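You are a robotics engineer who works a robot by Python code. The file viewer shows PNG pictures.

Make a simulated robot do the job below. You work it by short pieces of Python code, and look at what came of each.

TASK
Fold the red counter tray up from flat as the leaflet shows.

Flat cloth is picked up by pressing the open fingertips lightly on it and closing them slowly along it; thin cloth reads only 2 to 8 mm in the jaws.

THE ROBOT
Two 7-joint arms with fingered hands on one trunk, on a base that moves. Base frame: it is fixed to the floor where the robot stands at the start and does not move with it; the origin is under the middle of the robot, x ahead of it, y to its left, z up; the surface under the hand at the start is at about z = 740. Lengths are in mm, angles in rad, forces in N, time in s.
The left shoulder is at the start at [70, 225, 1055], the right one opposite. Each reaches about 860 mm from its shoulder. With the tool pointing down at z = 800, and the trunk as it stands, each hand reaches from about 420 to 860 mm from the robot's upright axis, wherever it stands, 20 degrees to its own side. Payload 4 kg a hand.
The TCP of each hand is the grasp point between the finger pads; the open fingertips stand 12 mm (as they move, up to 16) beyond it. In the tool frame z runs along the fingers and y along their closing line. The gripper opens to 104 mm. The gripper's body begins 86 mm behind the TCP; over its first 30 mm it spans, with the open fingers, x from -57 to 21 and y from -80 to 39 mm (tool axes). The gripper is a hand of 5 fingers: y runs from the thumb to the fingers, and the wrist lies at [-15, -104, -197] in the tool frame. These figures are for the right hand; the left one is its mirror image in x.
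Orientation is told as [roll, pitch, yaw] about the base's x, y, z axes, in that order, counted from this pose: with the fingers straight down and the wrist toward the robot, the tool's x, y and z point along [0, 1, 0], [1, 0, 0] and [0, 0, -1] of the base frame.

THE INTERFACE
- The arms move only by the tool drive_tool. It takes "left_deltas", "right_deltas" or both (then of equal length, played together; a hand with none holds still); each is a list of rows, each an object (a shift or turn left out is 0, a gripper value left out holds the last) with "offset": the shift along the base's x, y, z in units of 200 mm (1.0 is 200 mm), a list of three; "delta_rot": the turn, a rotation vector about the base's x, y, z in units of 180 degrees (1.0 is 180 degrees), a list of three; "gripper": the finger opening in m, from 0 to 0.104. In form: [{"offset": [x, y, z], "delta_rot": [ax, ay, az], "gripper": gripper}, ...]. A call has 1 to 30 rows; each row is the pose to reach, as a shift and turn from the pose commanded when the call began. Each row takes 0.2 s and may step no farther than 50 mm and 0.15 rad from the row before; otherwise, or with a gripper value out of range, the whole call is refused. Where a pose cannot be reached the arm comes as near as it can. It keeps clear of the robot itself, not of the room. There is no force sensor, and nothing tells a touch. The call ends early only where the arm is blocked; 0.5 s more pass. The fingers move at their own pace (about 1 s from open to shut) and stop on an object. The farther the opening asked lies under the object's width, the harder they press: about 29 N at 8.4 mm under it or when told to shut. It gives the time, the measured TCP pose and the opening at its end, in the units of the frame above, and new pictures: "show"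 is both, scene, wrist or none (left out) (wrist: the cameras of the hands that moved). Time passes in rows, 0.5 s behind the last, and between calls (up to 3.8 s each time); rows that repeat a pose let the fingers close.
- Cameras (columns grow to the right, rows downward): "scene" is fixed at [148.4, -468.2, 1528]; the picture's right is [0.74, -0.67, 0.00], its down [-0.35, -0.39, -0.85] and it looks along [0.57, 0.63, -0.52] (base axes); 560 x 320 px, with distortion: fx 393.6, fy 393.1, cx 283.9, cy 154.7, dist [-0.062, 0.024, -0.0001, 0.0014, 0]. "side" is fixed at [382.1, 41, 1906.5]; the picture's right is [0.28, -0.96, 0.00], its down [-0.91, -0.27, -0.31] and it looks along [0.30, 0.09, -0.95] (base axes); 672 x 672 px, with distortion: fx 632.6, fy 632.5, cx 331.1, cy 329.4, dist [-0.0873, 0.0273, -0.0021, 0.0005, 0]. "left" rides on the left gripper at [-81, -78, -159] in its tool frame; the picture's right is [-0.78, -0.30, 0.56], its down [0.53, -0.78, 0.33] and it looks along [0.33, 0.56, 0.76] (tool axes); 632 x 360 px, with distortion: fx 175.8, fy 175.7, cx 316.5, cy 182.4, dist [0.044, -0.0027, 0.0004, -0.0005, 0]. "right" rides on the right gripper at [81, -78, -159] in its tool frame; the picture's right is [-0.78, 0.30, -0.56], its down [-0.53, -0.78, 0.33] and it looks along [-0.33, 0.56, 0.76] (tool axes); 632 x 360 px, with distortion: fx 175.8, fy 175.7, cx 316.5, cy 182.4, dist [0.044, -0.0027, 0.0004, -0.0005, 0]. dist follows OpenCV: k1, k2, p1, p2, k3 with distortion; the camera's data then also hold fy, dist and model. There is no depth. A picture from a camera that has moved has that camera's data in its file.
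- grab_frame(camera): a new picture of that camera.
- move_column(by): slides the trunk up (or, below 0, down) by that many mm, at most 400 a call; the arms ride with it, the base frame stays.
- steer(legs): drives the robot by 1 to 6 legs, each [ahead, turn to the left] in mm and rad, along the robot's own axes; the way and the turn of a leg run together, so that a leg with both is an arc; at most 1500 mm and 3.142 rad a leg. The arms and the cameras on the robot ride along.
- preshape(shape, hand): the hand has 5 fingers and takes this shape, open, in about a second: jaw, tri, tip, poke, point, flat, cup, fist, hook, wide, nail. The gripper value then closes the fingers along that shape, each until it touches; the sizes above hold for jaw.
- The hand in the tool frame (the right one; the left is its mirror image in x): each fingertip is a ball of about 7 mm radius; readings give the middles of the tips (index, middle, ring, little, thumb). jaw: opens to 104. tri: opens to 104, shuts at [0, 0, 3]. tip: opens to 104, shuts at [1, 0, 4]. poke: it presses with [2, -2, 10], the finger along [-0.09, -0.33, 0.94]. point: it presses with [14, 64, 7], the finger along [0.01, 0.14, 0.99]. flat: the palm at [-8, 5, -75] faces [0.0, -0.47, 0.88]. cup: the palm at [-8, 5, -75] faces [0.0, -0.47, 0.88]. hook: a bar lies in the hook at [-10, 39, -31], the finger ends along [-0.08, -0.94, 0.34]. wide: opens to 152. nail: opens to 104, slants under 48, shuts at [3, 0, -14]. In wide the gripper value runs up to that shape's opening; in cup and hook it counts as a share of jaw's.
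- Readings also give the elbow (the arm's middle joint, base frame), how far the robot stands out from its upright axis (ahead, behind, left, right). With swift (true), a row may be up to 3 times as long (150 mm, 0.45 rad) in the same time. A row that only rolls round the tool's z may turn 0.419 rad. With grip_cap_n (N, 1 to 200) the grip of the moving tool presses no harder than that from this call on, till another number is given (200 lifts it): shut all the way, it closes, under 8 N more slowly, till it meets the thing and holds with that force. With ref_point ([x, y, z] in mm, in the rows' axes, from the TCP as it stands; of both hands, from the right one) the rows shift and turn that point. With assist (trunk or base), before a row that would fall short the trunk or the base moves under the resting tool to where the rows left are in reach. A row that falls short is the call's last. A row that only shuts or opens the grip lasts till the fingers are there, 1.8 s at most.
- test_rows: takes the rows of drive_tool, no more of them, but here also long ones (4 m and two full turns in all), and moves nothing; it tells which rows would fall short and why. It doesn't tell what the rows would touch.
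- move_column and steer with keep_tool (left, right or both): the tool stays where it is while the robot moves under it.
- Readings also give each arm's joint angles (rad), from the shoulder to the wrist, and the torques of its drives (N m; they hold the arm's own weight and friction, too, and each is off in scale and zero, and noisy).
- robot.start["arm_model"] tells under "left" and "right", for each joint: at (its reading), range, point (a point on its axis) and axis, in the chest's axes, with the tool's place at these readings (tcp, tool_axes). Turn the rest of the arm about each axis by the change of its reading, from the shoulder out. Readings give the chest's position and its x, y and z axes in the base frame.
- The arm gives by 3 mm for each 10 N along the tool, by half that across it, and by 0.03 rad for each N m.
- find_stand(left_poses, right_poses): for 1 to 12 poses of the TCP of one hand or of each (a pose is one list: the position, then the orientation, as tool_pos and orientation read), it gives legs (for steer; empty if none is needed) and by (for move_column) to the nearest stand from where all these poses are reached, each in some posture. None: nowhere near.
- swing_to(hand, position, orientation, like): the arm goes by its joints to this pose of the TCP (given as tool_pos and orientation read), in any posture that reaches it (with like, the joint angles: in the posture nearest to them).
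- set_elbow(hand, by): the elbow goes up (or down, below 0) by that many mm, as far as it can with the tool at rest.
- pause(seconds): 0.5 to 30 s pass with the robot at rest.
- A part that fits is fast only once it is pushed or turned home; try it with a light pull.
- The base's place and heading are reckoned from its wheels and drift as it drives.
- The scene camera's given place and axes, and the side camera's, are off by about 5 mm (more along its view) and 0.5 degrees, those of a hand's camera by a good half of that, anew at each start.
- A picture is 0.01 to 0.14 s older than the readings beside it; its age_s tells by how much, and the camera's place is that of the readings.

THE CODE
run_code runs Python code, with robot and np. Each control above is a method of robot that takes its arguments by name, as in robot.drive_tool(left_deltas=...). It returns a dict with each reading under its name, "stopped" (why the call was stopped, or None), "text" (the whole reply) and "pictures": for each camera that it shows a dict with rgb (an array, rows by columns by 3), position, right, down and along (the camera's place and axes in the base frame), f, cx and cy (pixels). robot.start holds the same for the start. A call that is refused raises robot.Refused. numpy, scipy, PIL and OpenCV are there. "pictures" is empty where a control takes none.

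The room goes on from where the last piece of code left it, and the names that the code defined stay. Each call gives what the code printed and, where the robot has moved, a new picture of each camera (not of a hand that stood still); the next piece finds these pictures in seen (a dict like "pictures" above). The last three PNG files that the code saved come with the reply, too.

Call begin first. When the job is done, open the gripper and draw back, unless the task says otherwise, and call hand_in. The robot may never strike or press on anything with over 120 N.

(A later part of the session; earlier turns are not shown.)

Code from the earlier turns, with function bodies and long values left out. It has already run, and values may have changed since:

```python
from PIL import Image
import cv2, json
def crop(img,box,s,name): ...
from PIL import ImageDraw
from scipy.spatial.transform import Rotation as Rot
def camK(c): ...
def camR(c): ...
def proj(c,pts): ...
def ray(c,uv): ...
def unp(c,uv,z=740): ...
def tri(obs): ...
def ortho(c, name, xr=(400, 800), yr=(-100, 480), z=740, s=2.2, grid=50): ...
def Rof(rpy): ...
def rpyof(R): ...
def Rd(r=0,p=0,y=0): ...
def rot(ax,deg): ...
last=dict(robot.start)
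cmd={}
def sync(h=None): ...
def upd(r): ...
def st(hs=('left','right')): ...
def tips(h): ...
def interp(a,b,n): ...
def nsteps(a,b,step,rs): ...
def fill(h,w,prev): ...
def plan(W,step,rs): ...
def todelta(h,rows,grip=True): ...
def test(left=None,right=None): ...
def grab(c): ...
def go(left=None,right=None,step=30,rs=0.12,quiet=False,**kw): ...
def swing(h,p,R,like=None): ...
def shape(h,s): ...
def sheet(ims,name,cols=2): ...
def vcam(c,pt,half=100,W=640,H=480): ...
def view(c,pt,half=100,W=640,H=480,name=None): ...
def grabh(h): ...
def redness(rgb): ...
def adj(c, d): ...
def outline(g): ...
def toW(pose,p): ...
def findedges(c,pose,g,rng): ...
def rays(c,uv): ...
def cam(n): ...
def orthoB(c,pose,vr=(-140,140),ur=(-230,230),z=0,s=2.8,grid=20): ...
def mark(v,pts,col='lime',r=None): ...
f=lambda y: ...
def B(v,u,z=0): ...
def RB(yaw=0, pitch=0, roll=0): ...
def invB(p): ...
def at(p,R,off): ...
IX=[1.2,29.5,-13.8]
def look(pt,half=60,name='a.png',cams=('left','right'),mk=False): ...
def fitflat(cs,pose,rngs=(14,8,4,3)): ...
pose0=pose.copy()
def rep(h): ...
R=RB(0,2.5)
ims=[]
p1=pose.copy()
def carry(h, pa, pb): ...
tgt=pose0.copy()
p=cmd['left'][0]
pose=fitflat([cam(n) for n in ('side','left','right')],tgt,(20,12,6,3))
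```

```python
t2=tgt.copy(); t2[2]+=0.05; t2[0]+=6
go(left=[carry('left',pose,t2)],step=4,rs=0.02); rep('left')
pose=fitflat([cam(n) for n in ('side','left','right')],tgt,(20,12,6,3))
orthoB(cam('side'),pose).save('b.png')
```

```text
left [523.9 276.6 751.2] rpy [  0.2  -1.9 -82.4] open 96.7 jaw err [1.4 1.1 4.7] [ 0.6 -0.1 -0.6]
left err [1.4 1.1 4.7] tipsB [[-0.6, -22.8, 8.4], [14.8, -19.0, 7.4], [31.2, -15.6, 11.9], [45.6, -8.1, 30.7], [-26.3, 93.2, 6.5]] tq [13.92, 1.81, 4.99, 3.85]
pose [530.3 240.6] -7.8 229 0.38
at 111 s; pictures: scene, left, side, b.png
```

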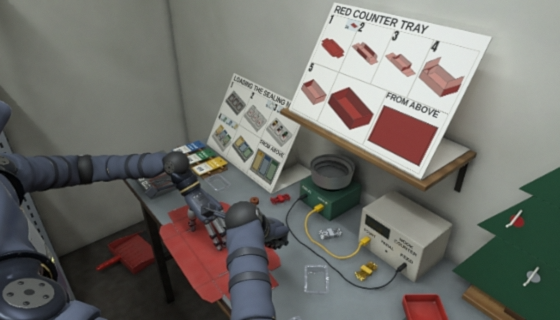

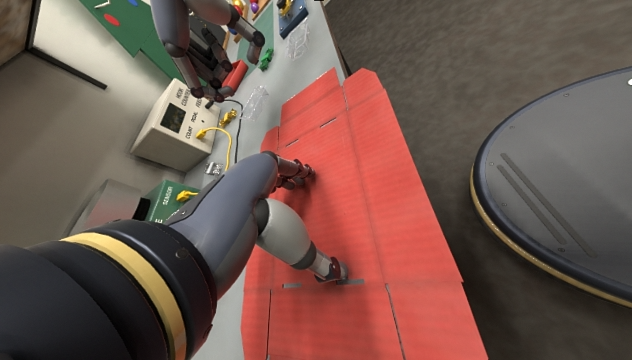

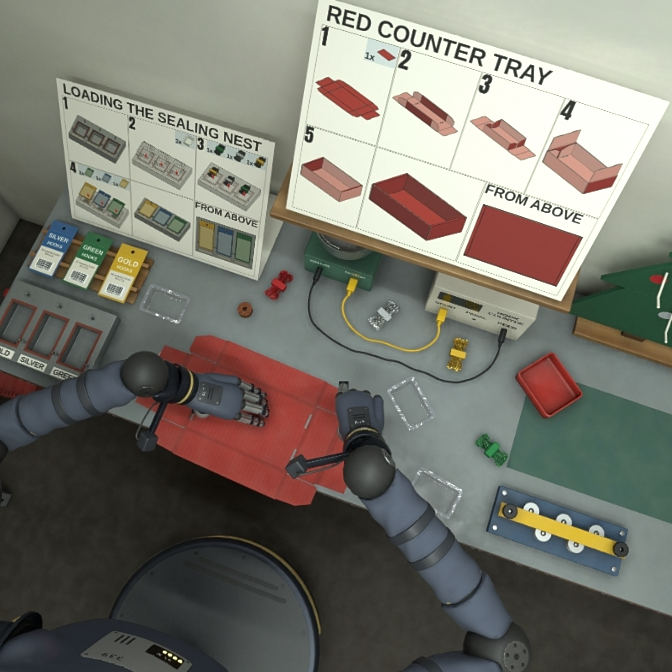

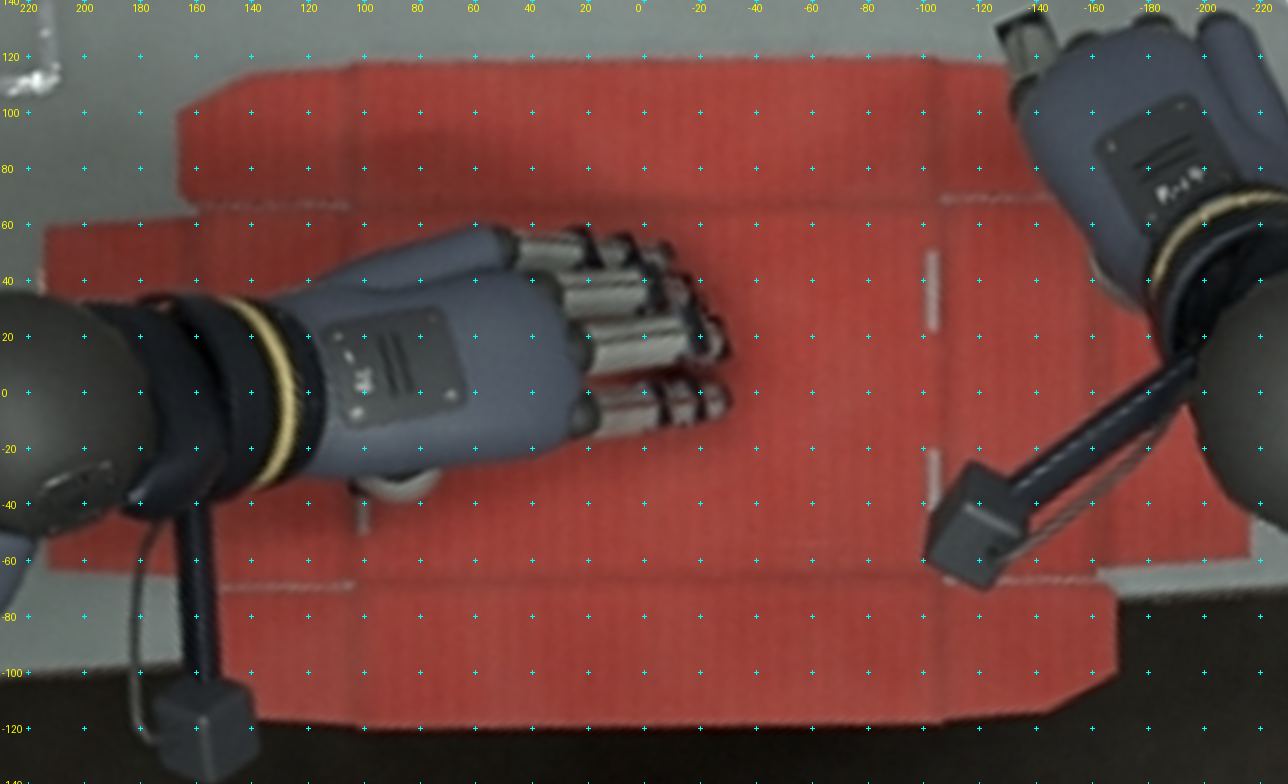

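```python
A=dict(N=0,F=0,NL=0,NR=0,FL=0,FR=0,L=0,R=0,L2=0,R2=0)
HV,HU,EU=66.5,107.5,104.5
def panels(A):
    out={}; z0=np.array([0,0,-0.5]); ez=np.array([0,0,1.])
    out['base']=np.array([[HV,HU,0],[HV,-HU,0],[-HV,-HU,0],[-HV,HU,0]])+z0
    for w,s in (('N',-1),('F',1)):
        t=np.radians(A[w]); d=np.array([s*np.cos(t),0,np.sin(t)]); n=np.array([-s*np.sin(t),0,np.cos(t)]); h=np.array([s*HV,0,0])+z0
        ey=np.array([0,1.,0])
        out[w]=np.array([h+EU*ey,h+EU*ey+52.5*d,h-EU*ey+52.5*d,h-EU*ey])
        for e,q in (('L',1),('R',-1)):
            a=np.radians(A[w+e]); de=q*ey*np.cos(a)+n*np.sin(a)
            out[w+e]=np.array([h+q*EU*ey+hh*d+ee*de for hh,ee in ((2.5,0),(2.5,58),(6.5,62),(35,62),(48.3,36.6),(51,0))])
    for e,q in (('L',1),('R',-1)):
        ex=np.array([1.,0,0]); D=lambda a:np.array([0,q*np.cos(np.radians(a)),np.sin(np.radians(a))])
        h=np.array([0,q*HU,0])+z0; h1=h+52.5*D(A[e]); h2=h1+5*D(A[e]+A[e+'2']/2); d=D(A[e]+A[e+'2']); h3=h2+50.2*d
        out[e]=np.array([h+HV*ex,h1+HV*ex,h1-HV*ex,h-HV*ex])
        out[e+'2']=np.array([h2+64*ex,h3+61.3*ex,h3-61.3*ex,h2-64*ex])
    return out
def TB(pose,p):
    p=np.asarray(p,float)
    if len(pose)>4: p=p@Rot.from_euler('xy',pose[4:6]).as_matrix().T
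    return toW(pose,p)
def overlay(c,A,pose,pt=None,half=200,W=900,H=600,dots=True):
    v=view(c,toW(pose,[[0,0,15]])[0] if pt is None else pt,half,W,H); im=Image.fromarray(v['rgb']); d=ImageDraw.Draw(im)
    if dots:
      for k,p in panels(A).items():
        u=proj(v,TB(pose,p))
        for a,b in zip(u,np.roll(u,-1,0)):
            n=max(2,int(np.linalg.norm(a-b)/9))
            if n>300: continue
            for t in np.linspace(0,1,n):
                q=a+(b-a)*t; d.ellipse([q[0]-.6,q[1]-.6,q[0]+.6,q[1]+.6],fill='cyan')
    return im
def edgescore(cs,A,pose,keys,off=1.0):
    Pn=panels(A); tot=0
    for c in cs:
        if 'f32' not in c: c['f32']=cv2.GaussianBlur(np.log(c['rgb'].astype(np.float32)+12),(0,0),0.6)
        I=c['f32']; Hh,Ww=I.shape[:2]
        for k in keys:
            p=TB(pose,Pn[k])
            for a,b in zip(p,np.roll(p,-1,0)):
                L=np.linalg.norm(b-a); n=int(L/4)
                if n<3: continue
                u=proj(c,a+np.linspace(0.05,0.95,n)[:,None]*(b-a)); t=np.gradient(u,axis=0); t/=np.linalg.norm(t,axis=1,keepdims=True)+1e-9
                nn=np.c_[-t[:,1],t[:,0]]; ok=(u[:,0]>2)&(u[:,0]<Ww-3)&(u[:,1]>2)&(u[:,1]<Hh-3)
                if not ok.any(): continue
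                u=u[ok];nn=nn[ok]
                s=lambda w:cv2.remap(I,w[None,:,0].astype(np.float32),w[None,:,1].astype(np.float32),cv2.INTER_LINEAR)[0]
                a1,a2=s(u+off*nn),s(u-off*nn)
                red=np.maximum(a1[:,0]-a1[:,1],a2[:,0]-a2[:,1])>0.35
                g=np.linalg.norm(a1-a2,axis=1)
                tot+=(np.minimum(g,0.45)*red).sum()
    return tot
def scan(cs,key,lo,hi,keys=None,step=1):
    keys=keys or {'N':['N','NL','NR'],'F':['F','FL','FR'],'L':['L','L2'],'R':['R','R2']}.get(key,[key])
    xs=np.arange(lo,hi+.1,step); sc=np.array([edgescore(cs,{**A,key:a},pose,keys) for a in xs]); A[key]=float(xs[sc.argmax()])
    print(key,A[key],'score',sc.max().round(1),'median',np.median(sc).round(1)); return A[key]
def cams(): return [cam(n) for n in ('side','left','right','scene')]
def show(cs=None,name='a.png',half=200,pt=None,dots=True):
    cs=cs or cams(); sheet([overlay(c,A,pose,pt,half,760,520,dots) for c in cs],name)
p=cmd['left'][0]
go(left=[(p+[0,0,10],),(p+[0,0,25],),(B(15,42,25),RB(-88,-1.5)),(B(15,42,13),),(B(15,42,5),)],step=15,quiet=True); rep('left')
pose=fitflat([cam(n) for n in ('side','right')],pose,(6,3))
TH=[1.9,-30.3,-15.1]
R=RB(0,-25)
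go(right=[(at(B(-140,-75,40),R,TH),R),(at(B(-140,-75,-13),R,TH),R)]); rep('right')
go(right=[(at(B(-108,-75,-13),R,TH),R)],step=10); rep('right')
show()
```

```text
left err [1.1 0.4 5. ] tipsB [[12.6, -15.7, 8.6], [28.5, -15.6, 7.6], [45.2, -16.2, 12.2], [60.9, -12.3, 31.1], [14.8, 103.1, 6.9]] tq [15.36, 1.76, 5.36, 2.76]
pose [529.6 238.6] -7.3 155 0.33
right [414.9 176.1 727.6] rpy [  0.3 -25.   -7.3] open 44.1 nail err [ 0.4  0.2 -0. ] [ 0.3 -0.1  0.1]
right err [ 0.4  0.2 -0. ] tipsB [[-85.8, -75.8, 11.0], [-138.9, -74.4, -12.4]] tq [7.13, 0.39, 3.31, 6.05]
right [446.  170.8 728.8] rpy [  0.3 -25.   -7.3] open 44.1 nail err [-0.2 -1.   1.2] [ 0.3 -0.1  0.1]
right err [-0.2 -1.   1.2] tipsB [[-54.3, -77.1, 12.2], [-107.4, -75.7, -11.2]] tq [8.25, 0.85, 3.77, 5.56]
at 120 s; pictures: scene, right, left, side, a.png
```

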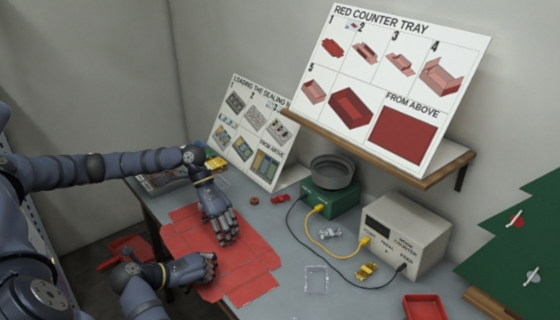

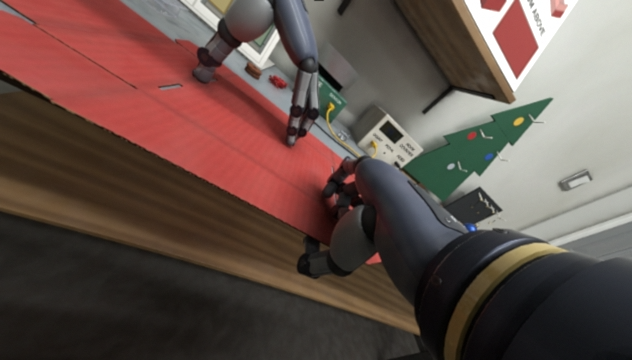

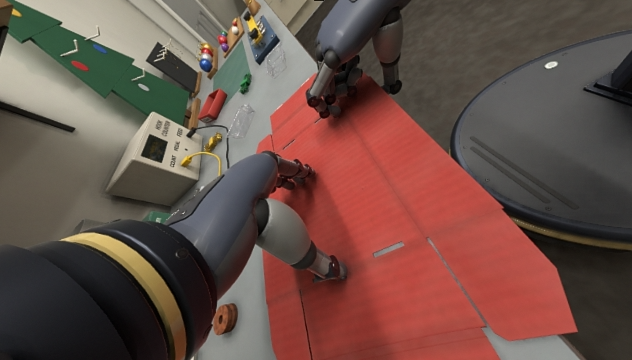

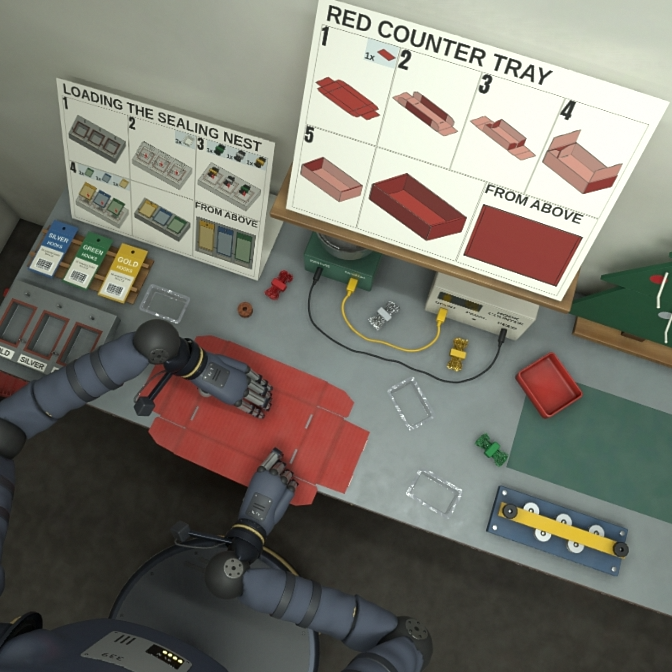

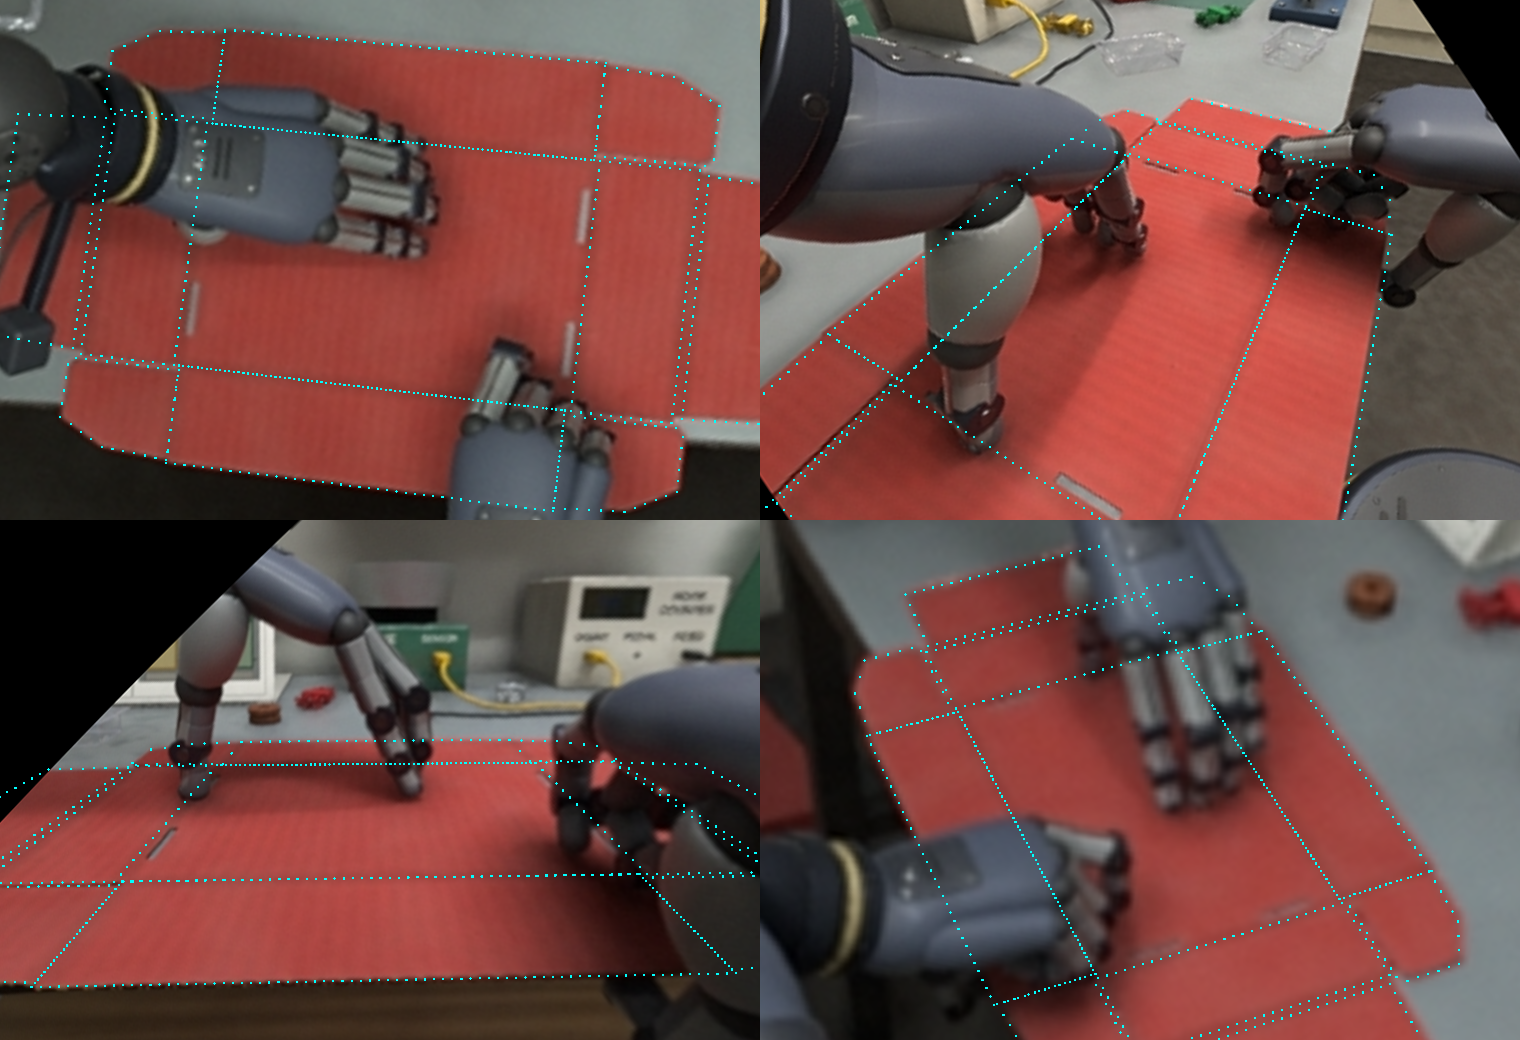

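```python
def wallpt(s,th,u,r=41,off=9):
    t=np.radians(th); return B(s*(HV+r*np.cos(t)+off*np.sin(t)),u,-0.5+r*np.sin(t)-off*np.cos(t))
def nearwp(th,u=-75,r=41):
    R=RB(0,np.interp(th,[0,30,100],[-25,-25,-10])); return (at(wallpt(-1,th,u,r),R,TH),R)
go(right=[nearwp(t) for t in range(0,71,5)],quiet=True); rep('right'); rep('left')
cs=cams(); scan(cs,'N',0,120); show(cs)
```

```text
right err [-0.9  1.3  0.4] tipsB [[-33.4, -74.8, 51.2], [-90.4, -74.4, 34.7]] tq [10.98, -0.19, 5.29, 5.34]
left err [2.3 0.5 6.3] tipsB [[14.1, -13.4, 9.9], [31.6, -13.7, 9.6], [46.7, -14.2, 13.4], [62.4, -10.5, 32.4], [16.7, 103.2, 8.6]] tq [14.19, 2.73, 4.44, 2.8]
N 61.0 score 163.4 median 79.6
at 126 s; pictures: scene, right, side, a.png
```

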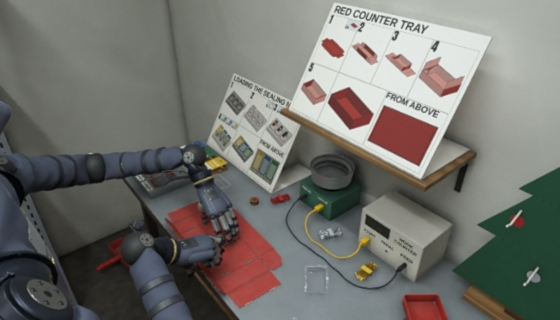

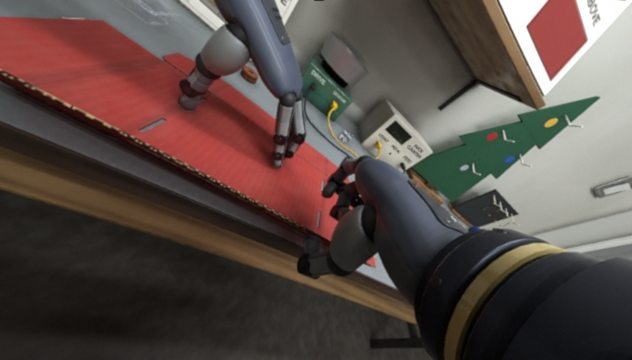

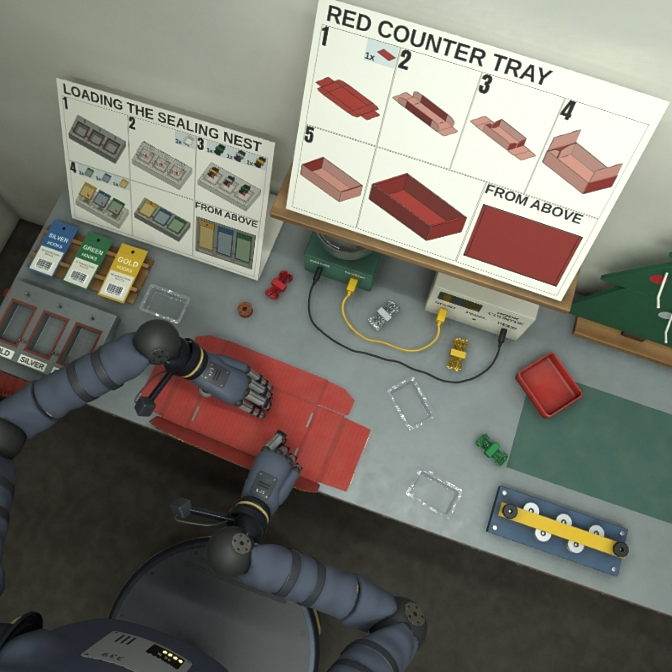

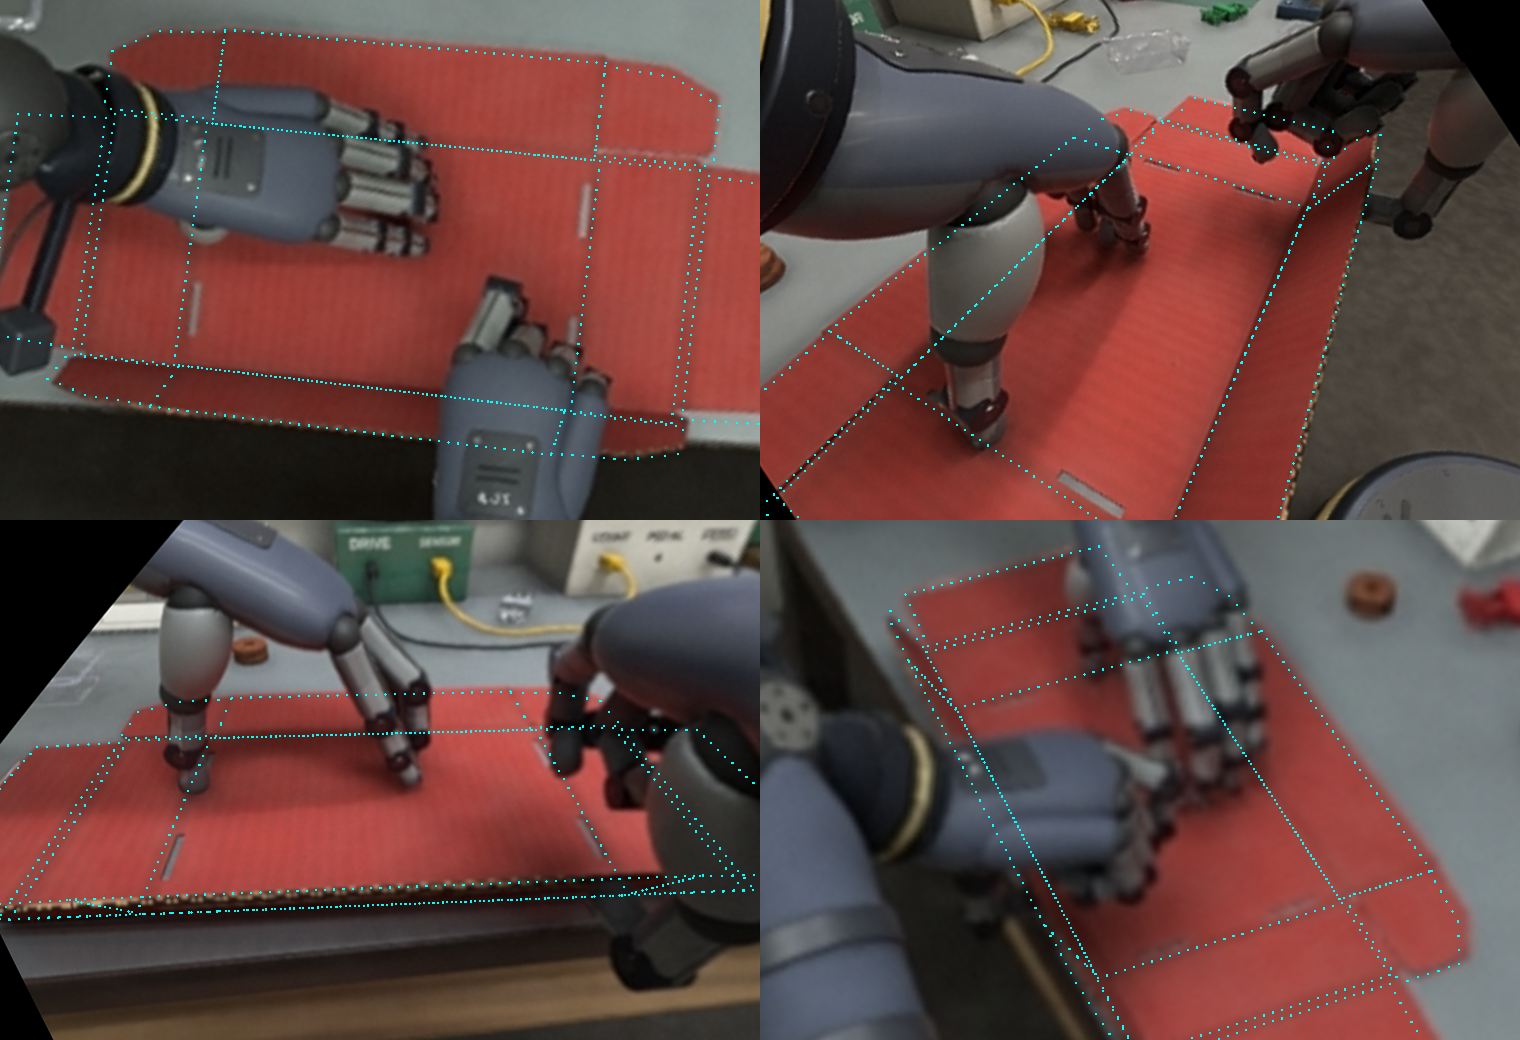

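```python
from scipy.optimize import minimize
ALLP=['base','N','F','NL','NR','FL','FR','L','R','L2','R2']
def fit(cs,keys=(),usepose=True,parts=ALLP,ini=(3,3,1.0),da=4):
    global pose
    def unpack(z):
        ps=pose.copy(); A2=dict(A); k=0
        if usepose: ps[:3]+=z[:3]*[1,1,np.pi/180]; k=3
        for i,key in enumerate(keys): A2[key]+=z[k+i]
        return ps,A2
    st0=np.array((list(ini) if usepose else [])+[da]*len(keys),float); z=np.zeros(len(st0))
    for off,sc in ((2.0,1),(1.0,0.4)):
        f=lambda z:-edgescore(cs,unpack(z)[1],unpack(z)[0],parts,off)
        r=minimize(f,z,method='Nelder-Mead',options=dict(initial_simplex=np.r_[[z],z+np.diag(st0*sc)],xatol=.1,fatol=.2,maxfev=60*len(z)))
        z=r.x
    pose,A2=unpack(z); A.update(A2)
    print('pose',pose[:2].round(1),np.degrees(pose[2]).round(1),{k:round(float(A[k]),1) for k in keys},'score',round(-r.fun,1))
import time
t0=time.time(); fit(cs,['N']); print(time.time()-t0)
go(right=[nearwp(t) for t in (60,50,40,30,20,10)],quiet=True); rep('right'); rep('left')
cs=cams(); scan(cs,'N',0,90); fit(cs,['N']); show(cs)
```

```text
pose [532.7 236.3] -6.3 {'N': 57.0} score 728.6
14.405765056610107
right err [-1.7 -0.8  0.4] tipsB [[-56.3, -77.0, 22.2], [-109.5, -76.9, -2.3]] tq [8.41, 0.28, 4.25, 5.56]
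left err [ 1.5 -0.4  6.7] tipsB [[9.9, -12.8, 10.2], [26.5, -13.4, 9.9], [42.5, -14.1, 13.7], [58.3, -10.6, 32.6], [14.5, 102.6, 9.0]] tq [14.15, 2.26, 4.6, 3.59]
N 33.0 score 189.6 median 100.9
pose [532.3 237.3] -6.1 {'N': 34.5} score 663.8
at 130 s; pictures: scene, right, side, a.png
```

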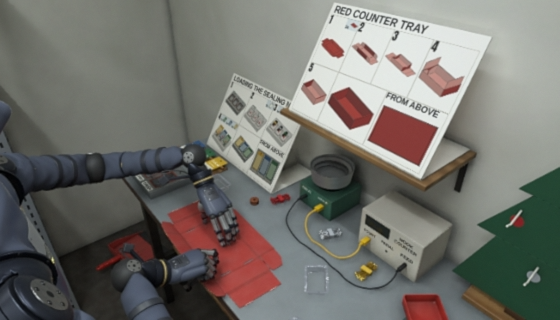

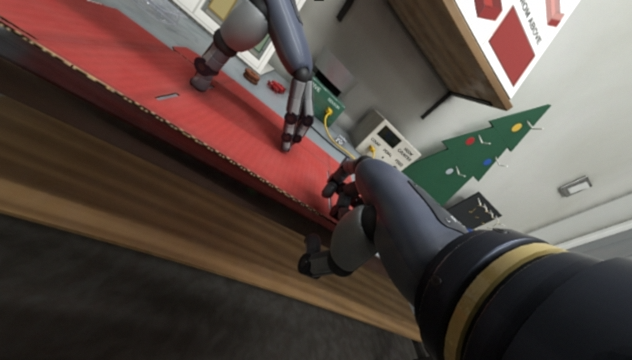

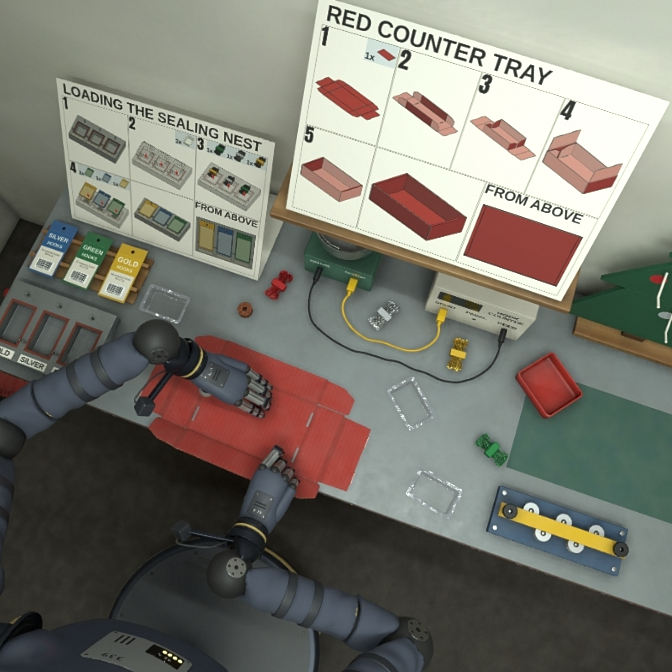

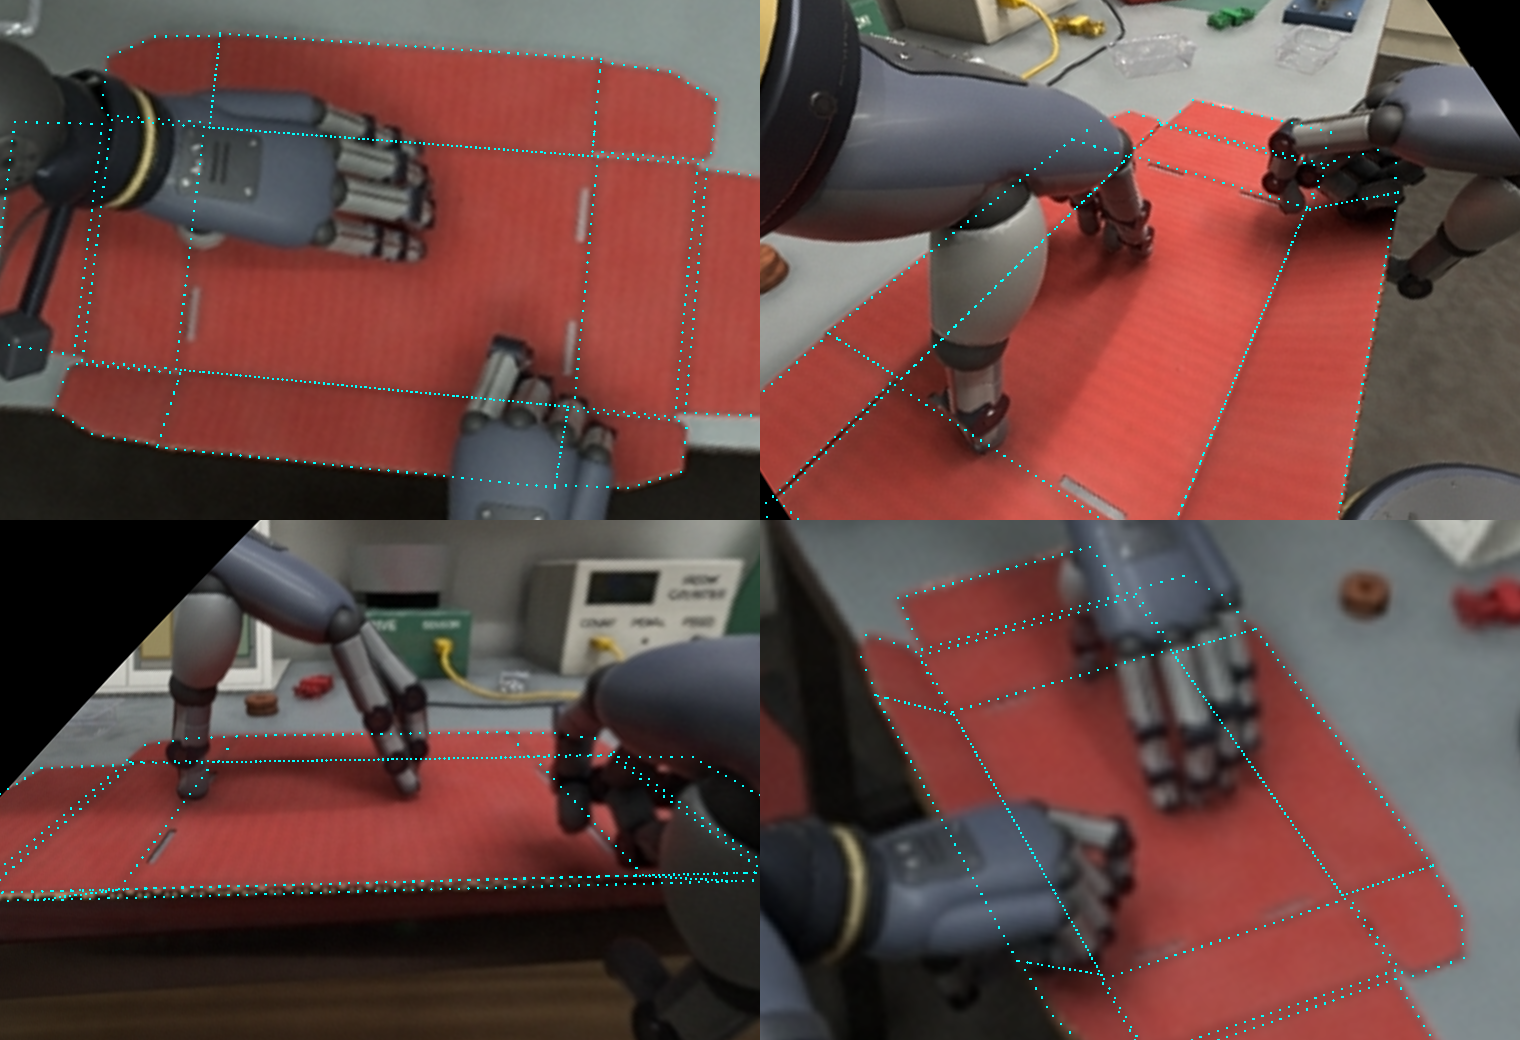

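```python
go(left=[(cmd['left'][0]+[0,0,-3],)],quiet=True)
go(right=[nearwp(15,-58)]+[nearwp(t,-58) for t in range(20,126,5)],quiet=True); rep('right'); rep('left')
cs=cams(); scan(cs,'N',80,150); fit(cs,['N']); show(cs)
```

```text
right err [-1.8  0.8  2.2] tipsB [[5.9, -58.4, 49.7], [-50.9, -58.5, 40.8]] tq [11.51, 0.38, 5.16, 3.58]
left err [ 1.6 -0.7  9.3] tipsB [[10.6, -14.0, 9.5], [27.5, -15.5, 10.4], [43.2, -15.4, 13.2], [58.8, -12.1, 32.1], [15.5, 101.3, 8.9]] tq [11.66, 1.93, 2.17, 2.73]
N 89.0 score 233.0 median 166.2
pose [532.7 237.1] -5.7 {'N': 88.5} score 731.7
at 139 s; pictures: scene, right, side, a.png
```

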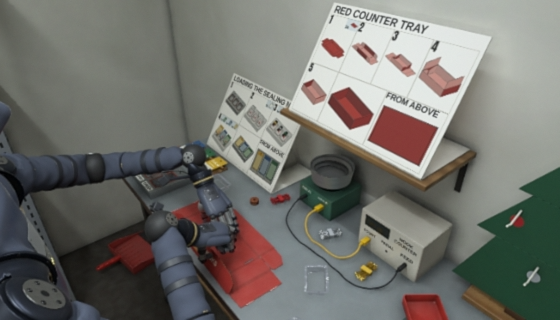

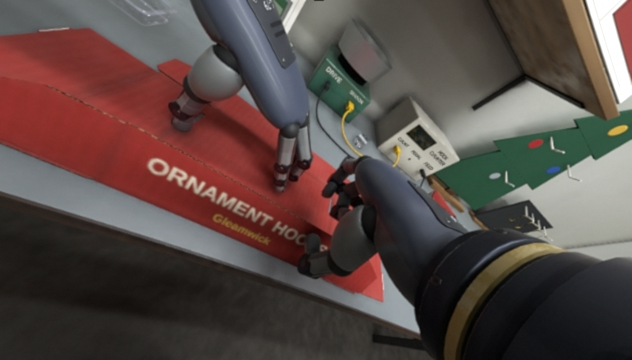

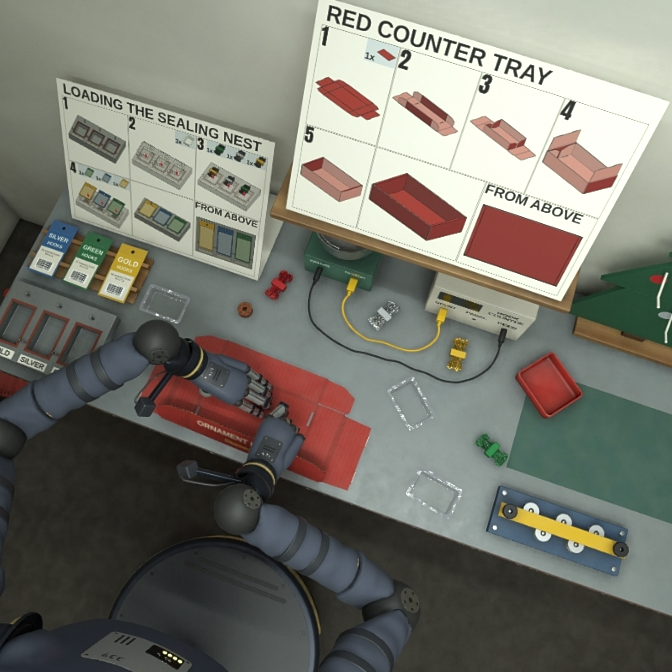

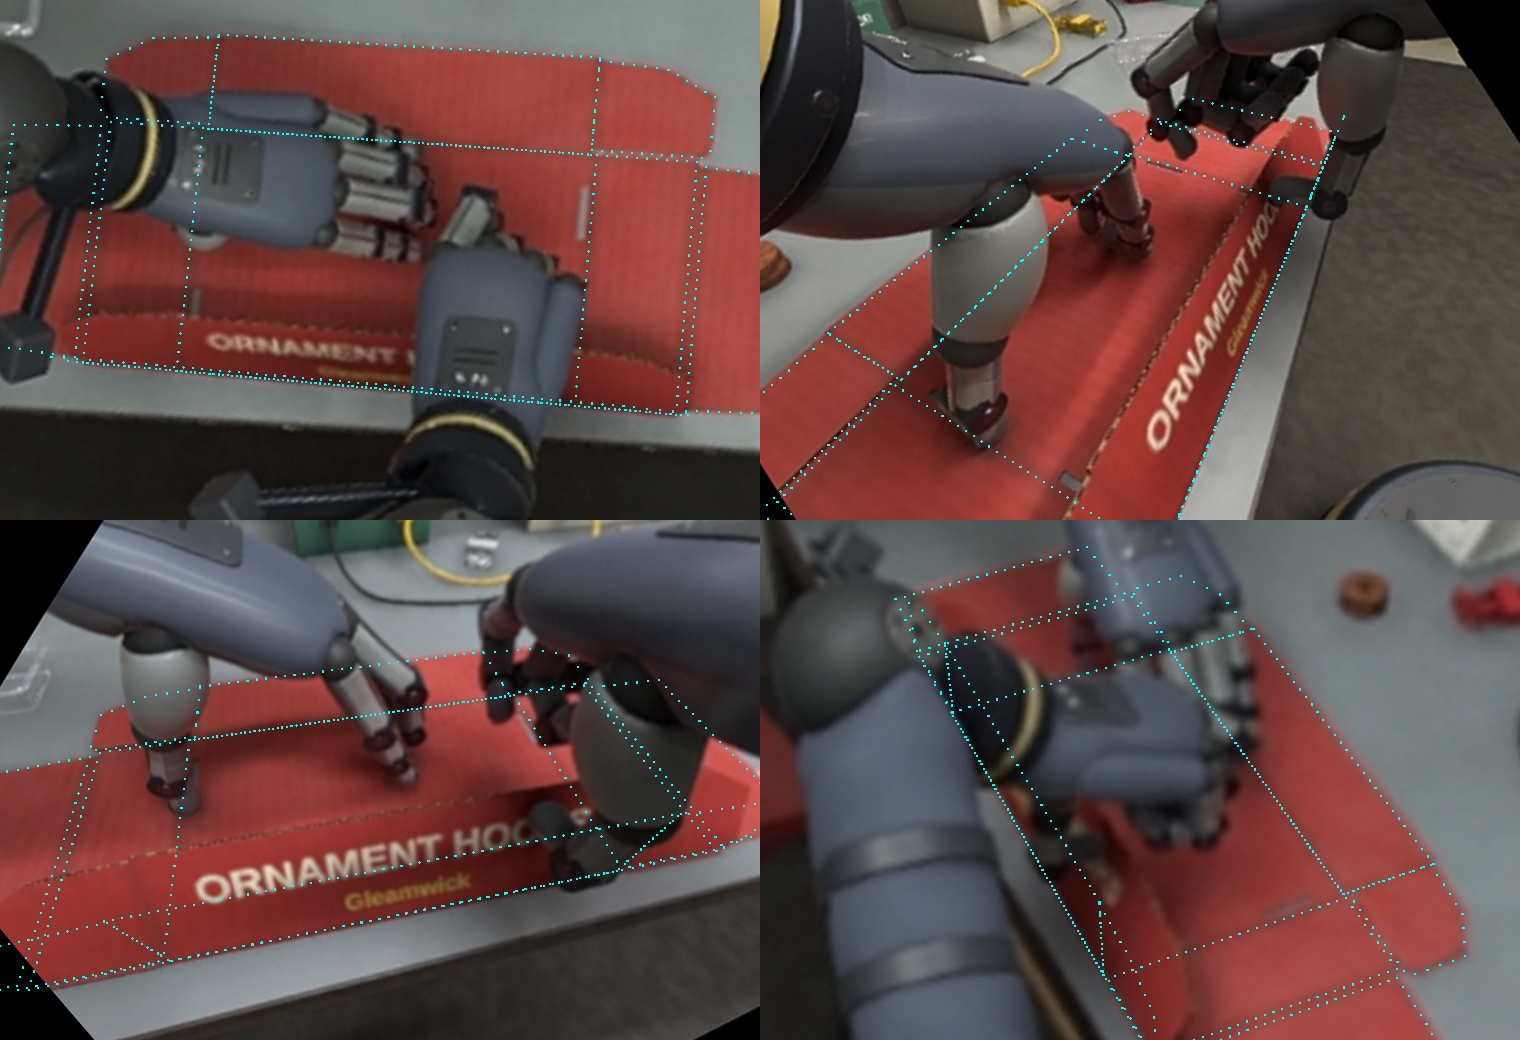

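```python
scan(cs,'N',105,140)
go(right=[nearwp(t,-58) for t in (115,105,95,85,75,65)],quiet=True); rep('right')
upd(robot.pause(seconds=2))
cs=cams(); 
for a in range(76,112,2): print(a,round(edgescore(cs[1:3],{**A,'N':a},pose,['N','NL','NR']),0),end='; ')
scan(cs[1:3],'N',76,112); show(cs)
```

```text
N 121.0 score 201.2 median 161.3
right err [-2.7  0.4  2.3] tipsB [[-38.2, -58.8, 51.9], [-94.2, -58.4, 35.2]] tq [9.32, -0.28, 4.47, 4.82]
76 79.0; 78 70.0; 80 67.0; 82 68.0; 84 79.0; 86 98.0; 88 106.0; 90 117.0; 92 92.0; 94 89.0; 96 86.0; 98 82.0; 100 77.0; 102 77.0; 104 77.0; 106 77.0; 108 78.0; 110 74.0; N 89.0 score 120.5 median 77.9
at 145 s; pictures: scene, right, side, a.png
```

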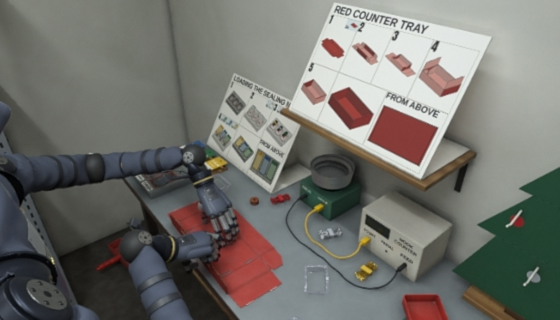

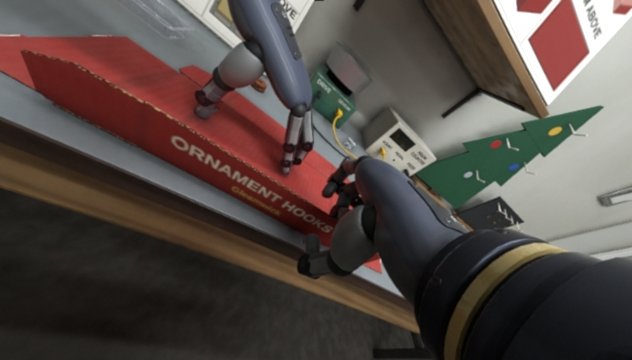

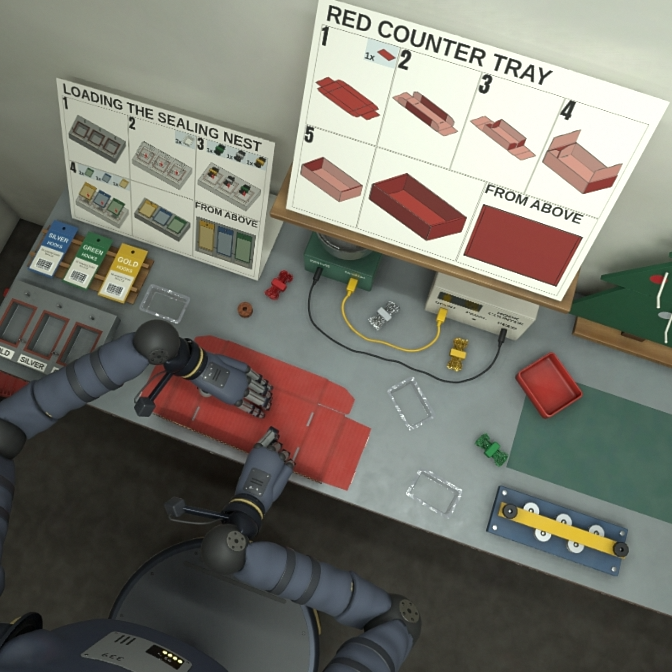

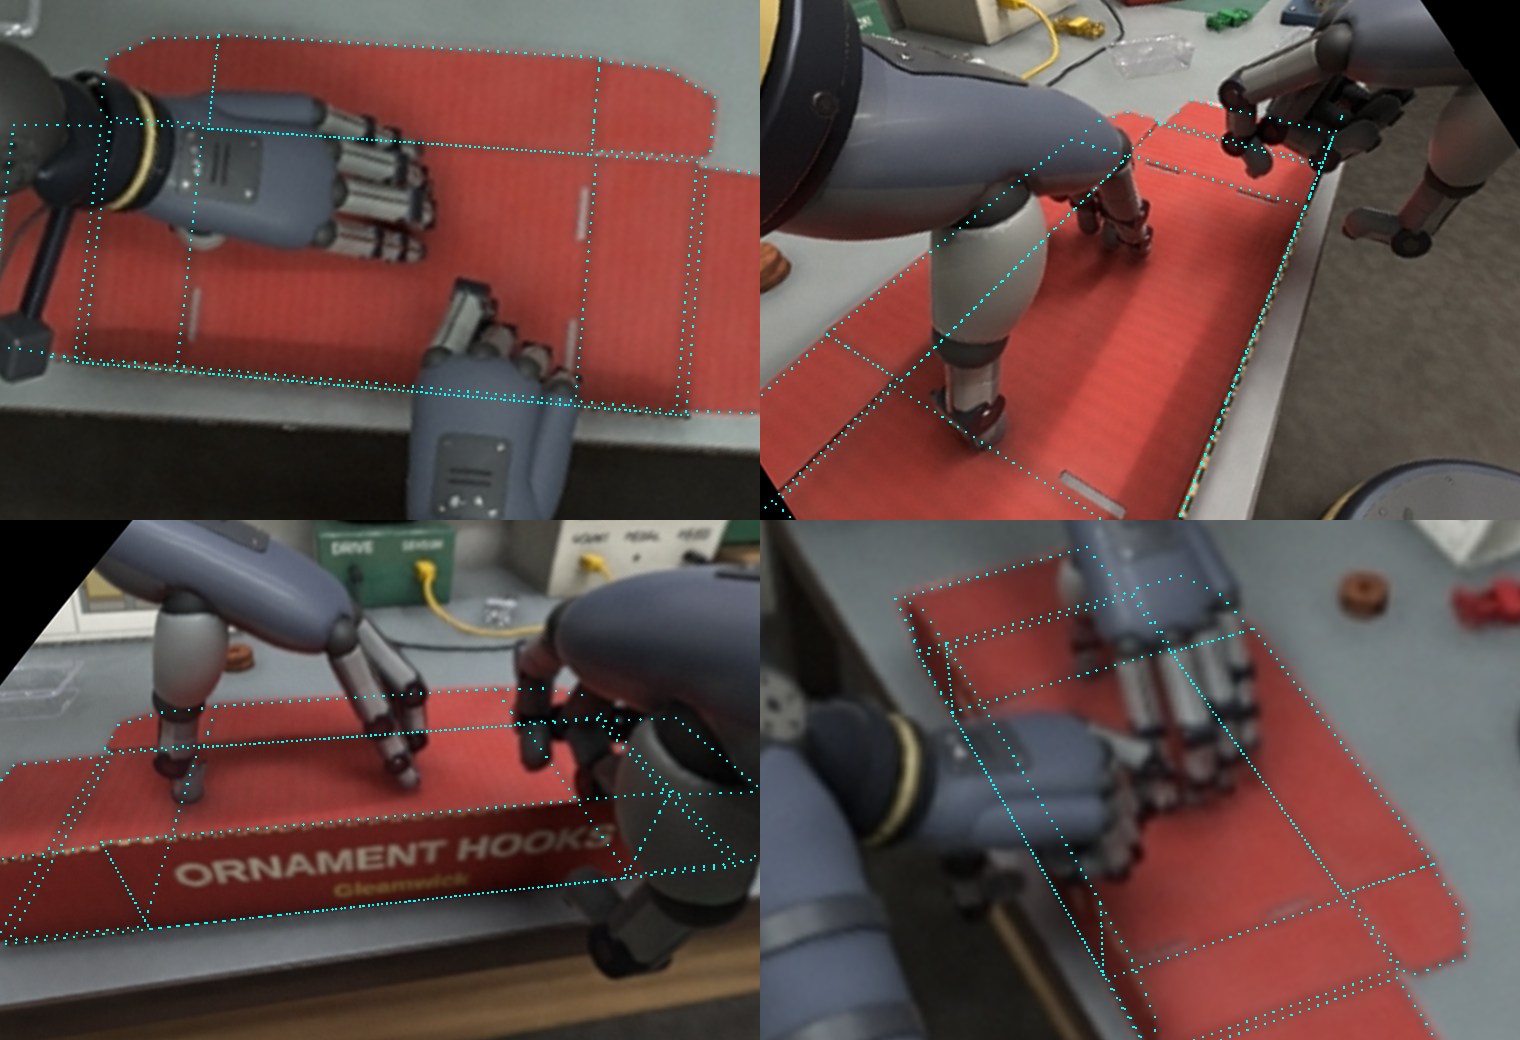

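```python
p=cmd['right'][0]
go(right=[(p+[0,0,50],),(B(-10,-170,110),RB(40))],quiet=True)
p=cmd['left'][0]
go(left=[(p+[0,0,15],),(p+[0,0,90],),(B(-10,130,110),RB(-50))],quiet=True)
cs=cams(); scan(cs[:3],'N',76,112); fit(cs[:3],['N']); show(cs)
```

```text
N 88.0 score 238.0 median 176.7
pose [532.4 235.3] -5.8 {'N': 88.5} score 665.2
at 152 s; pictures: scene, right, left, side, a.png
```

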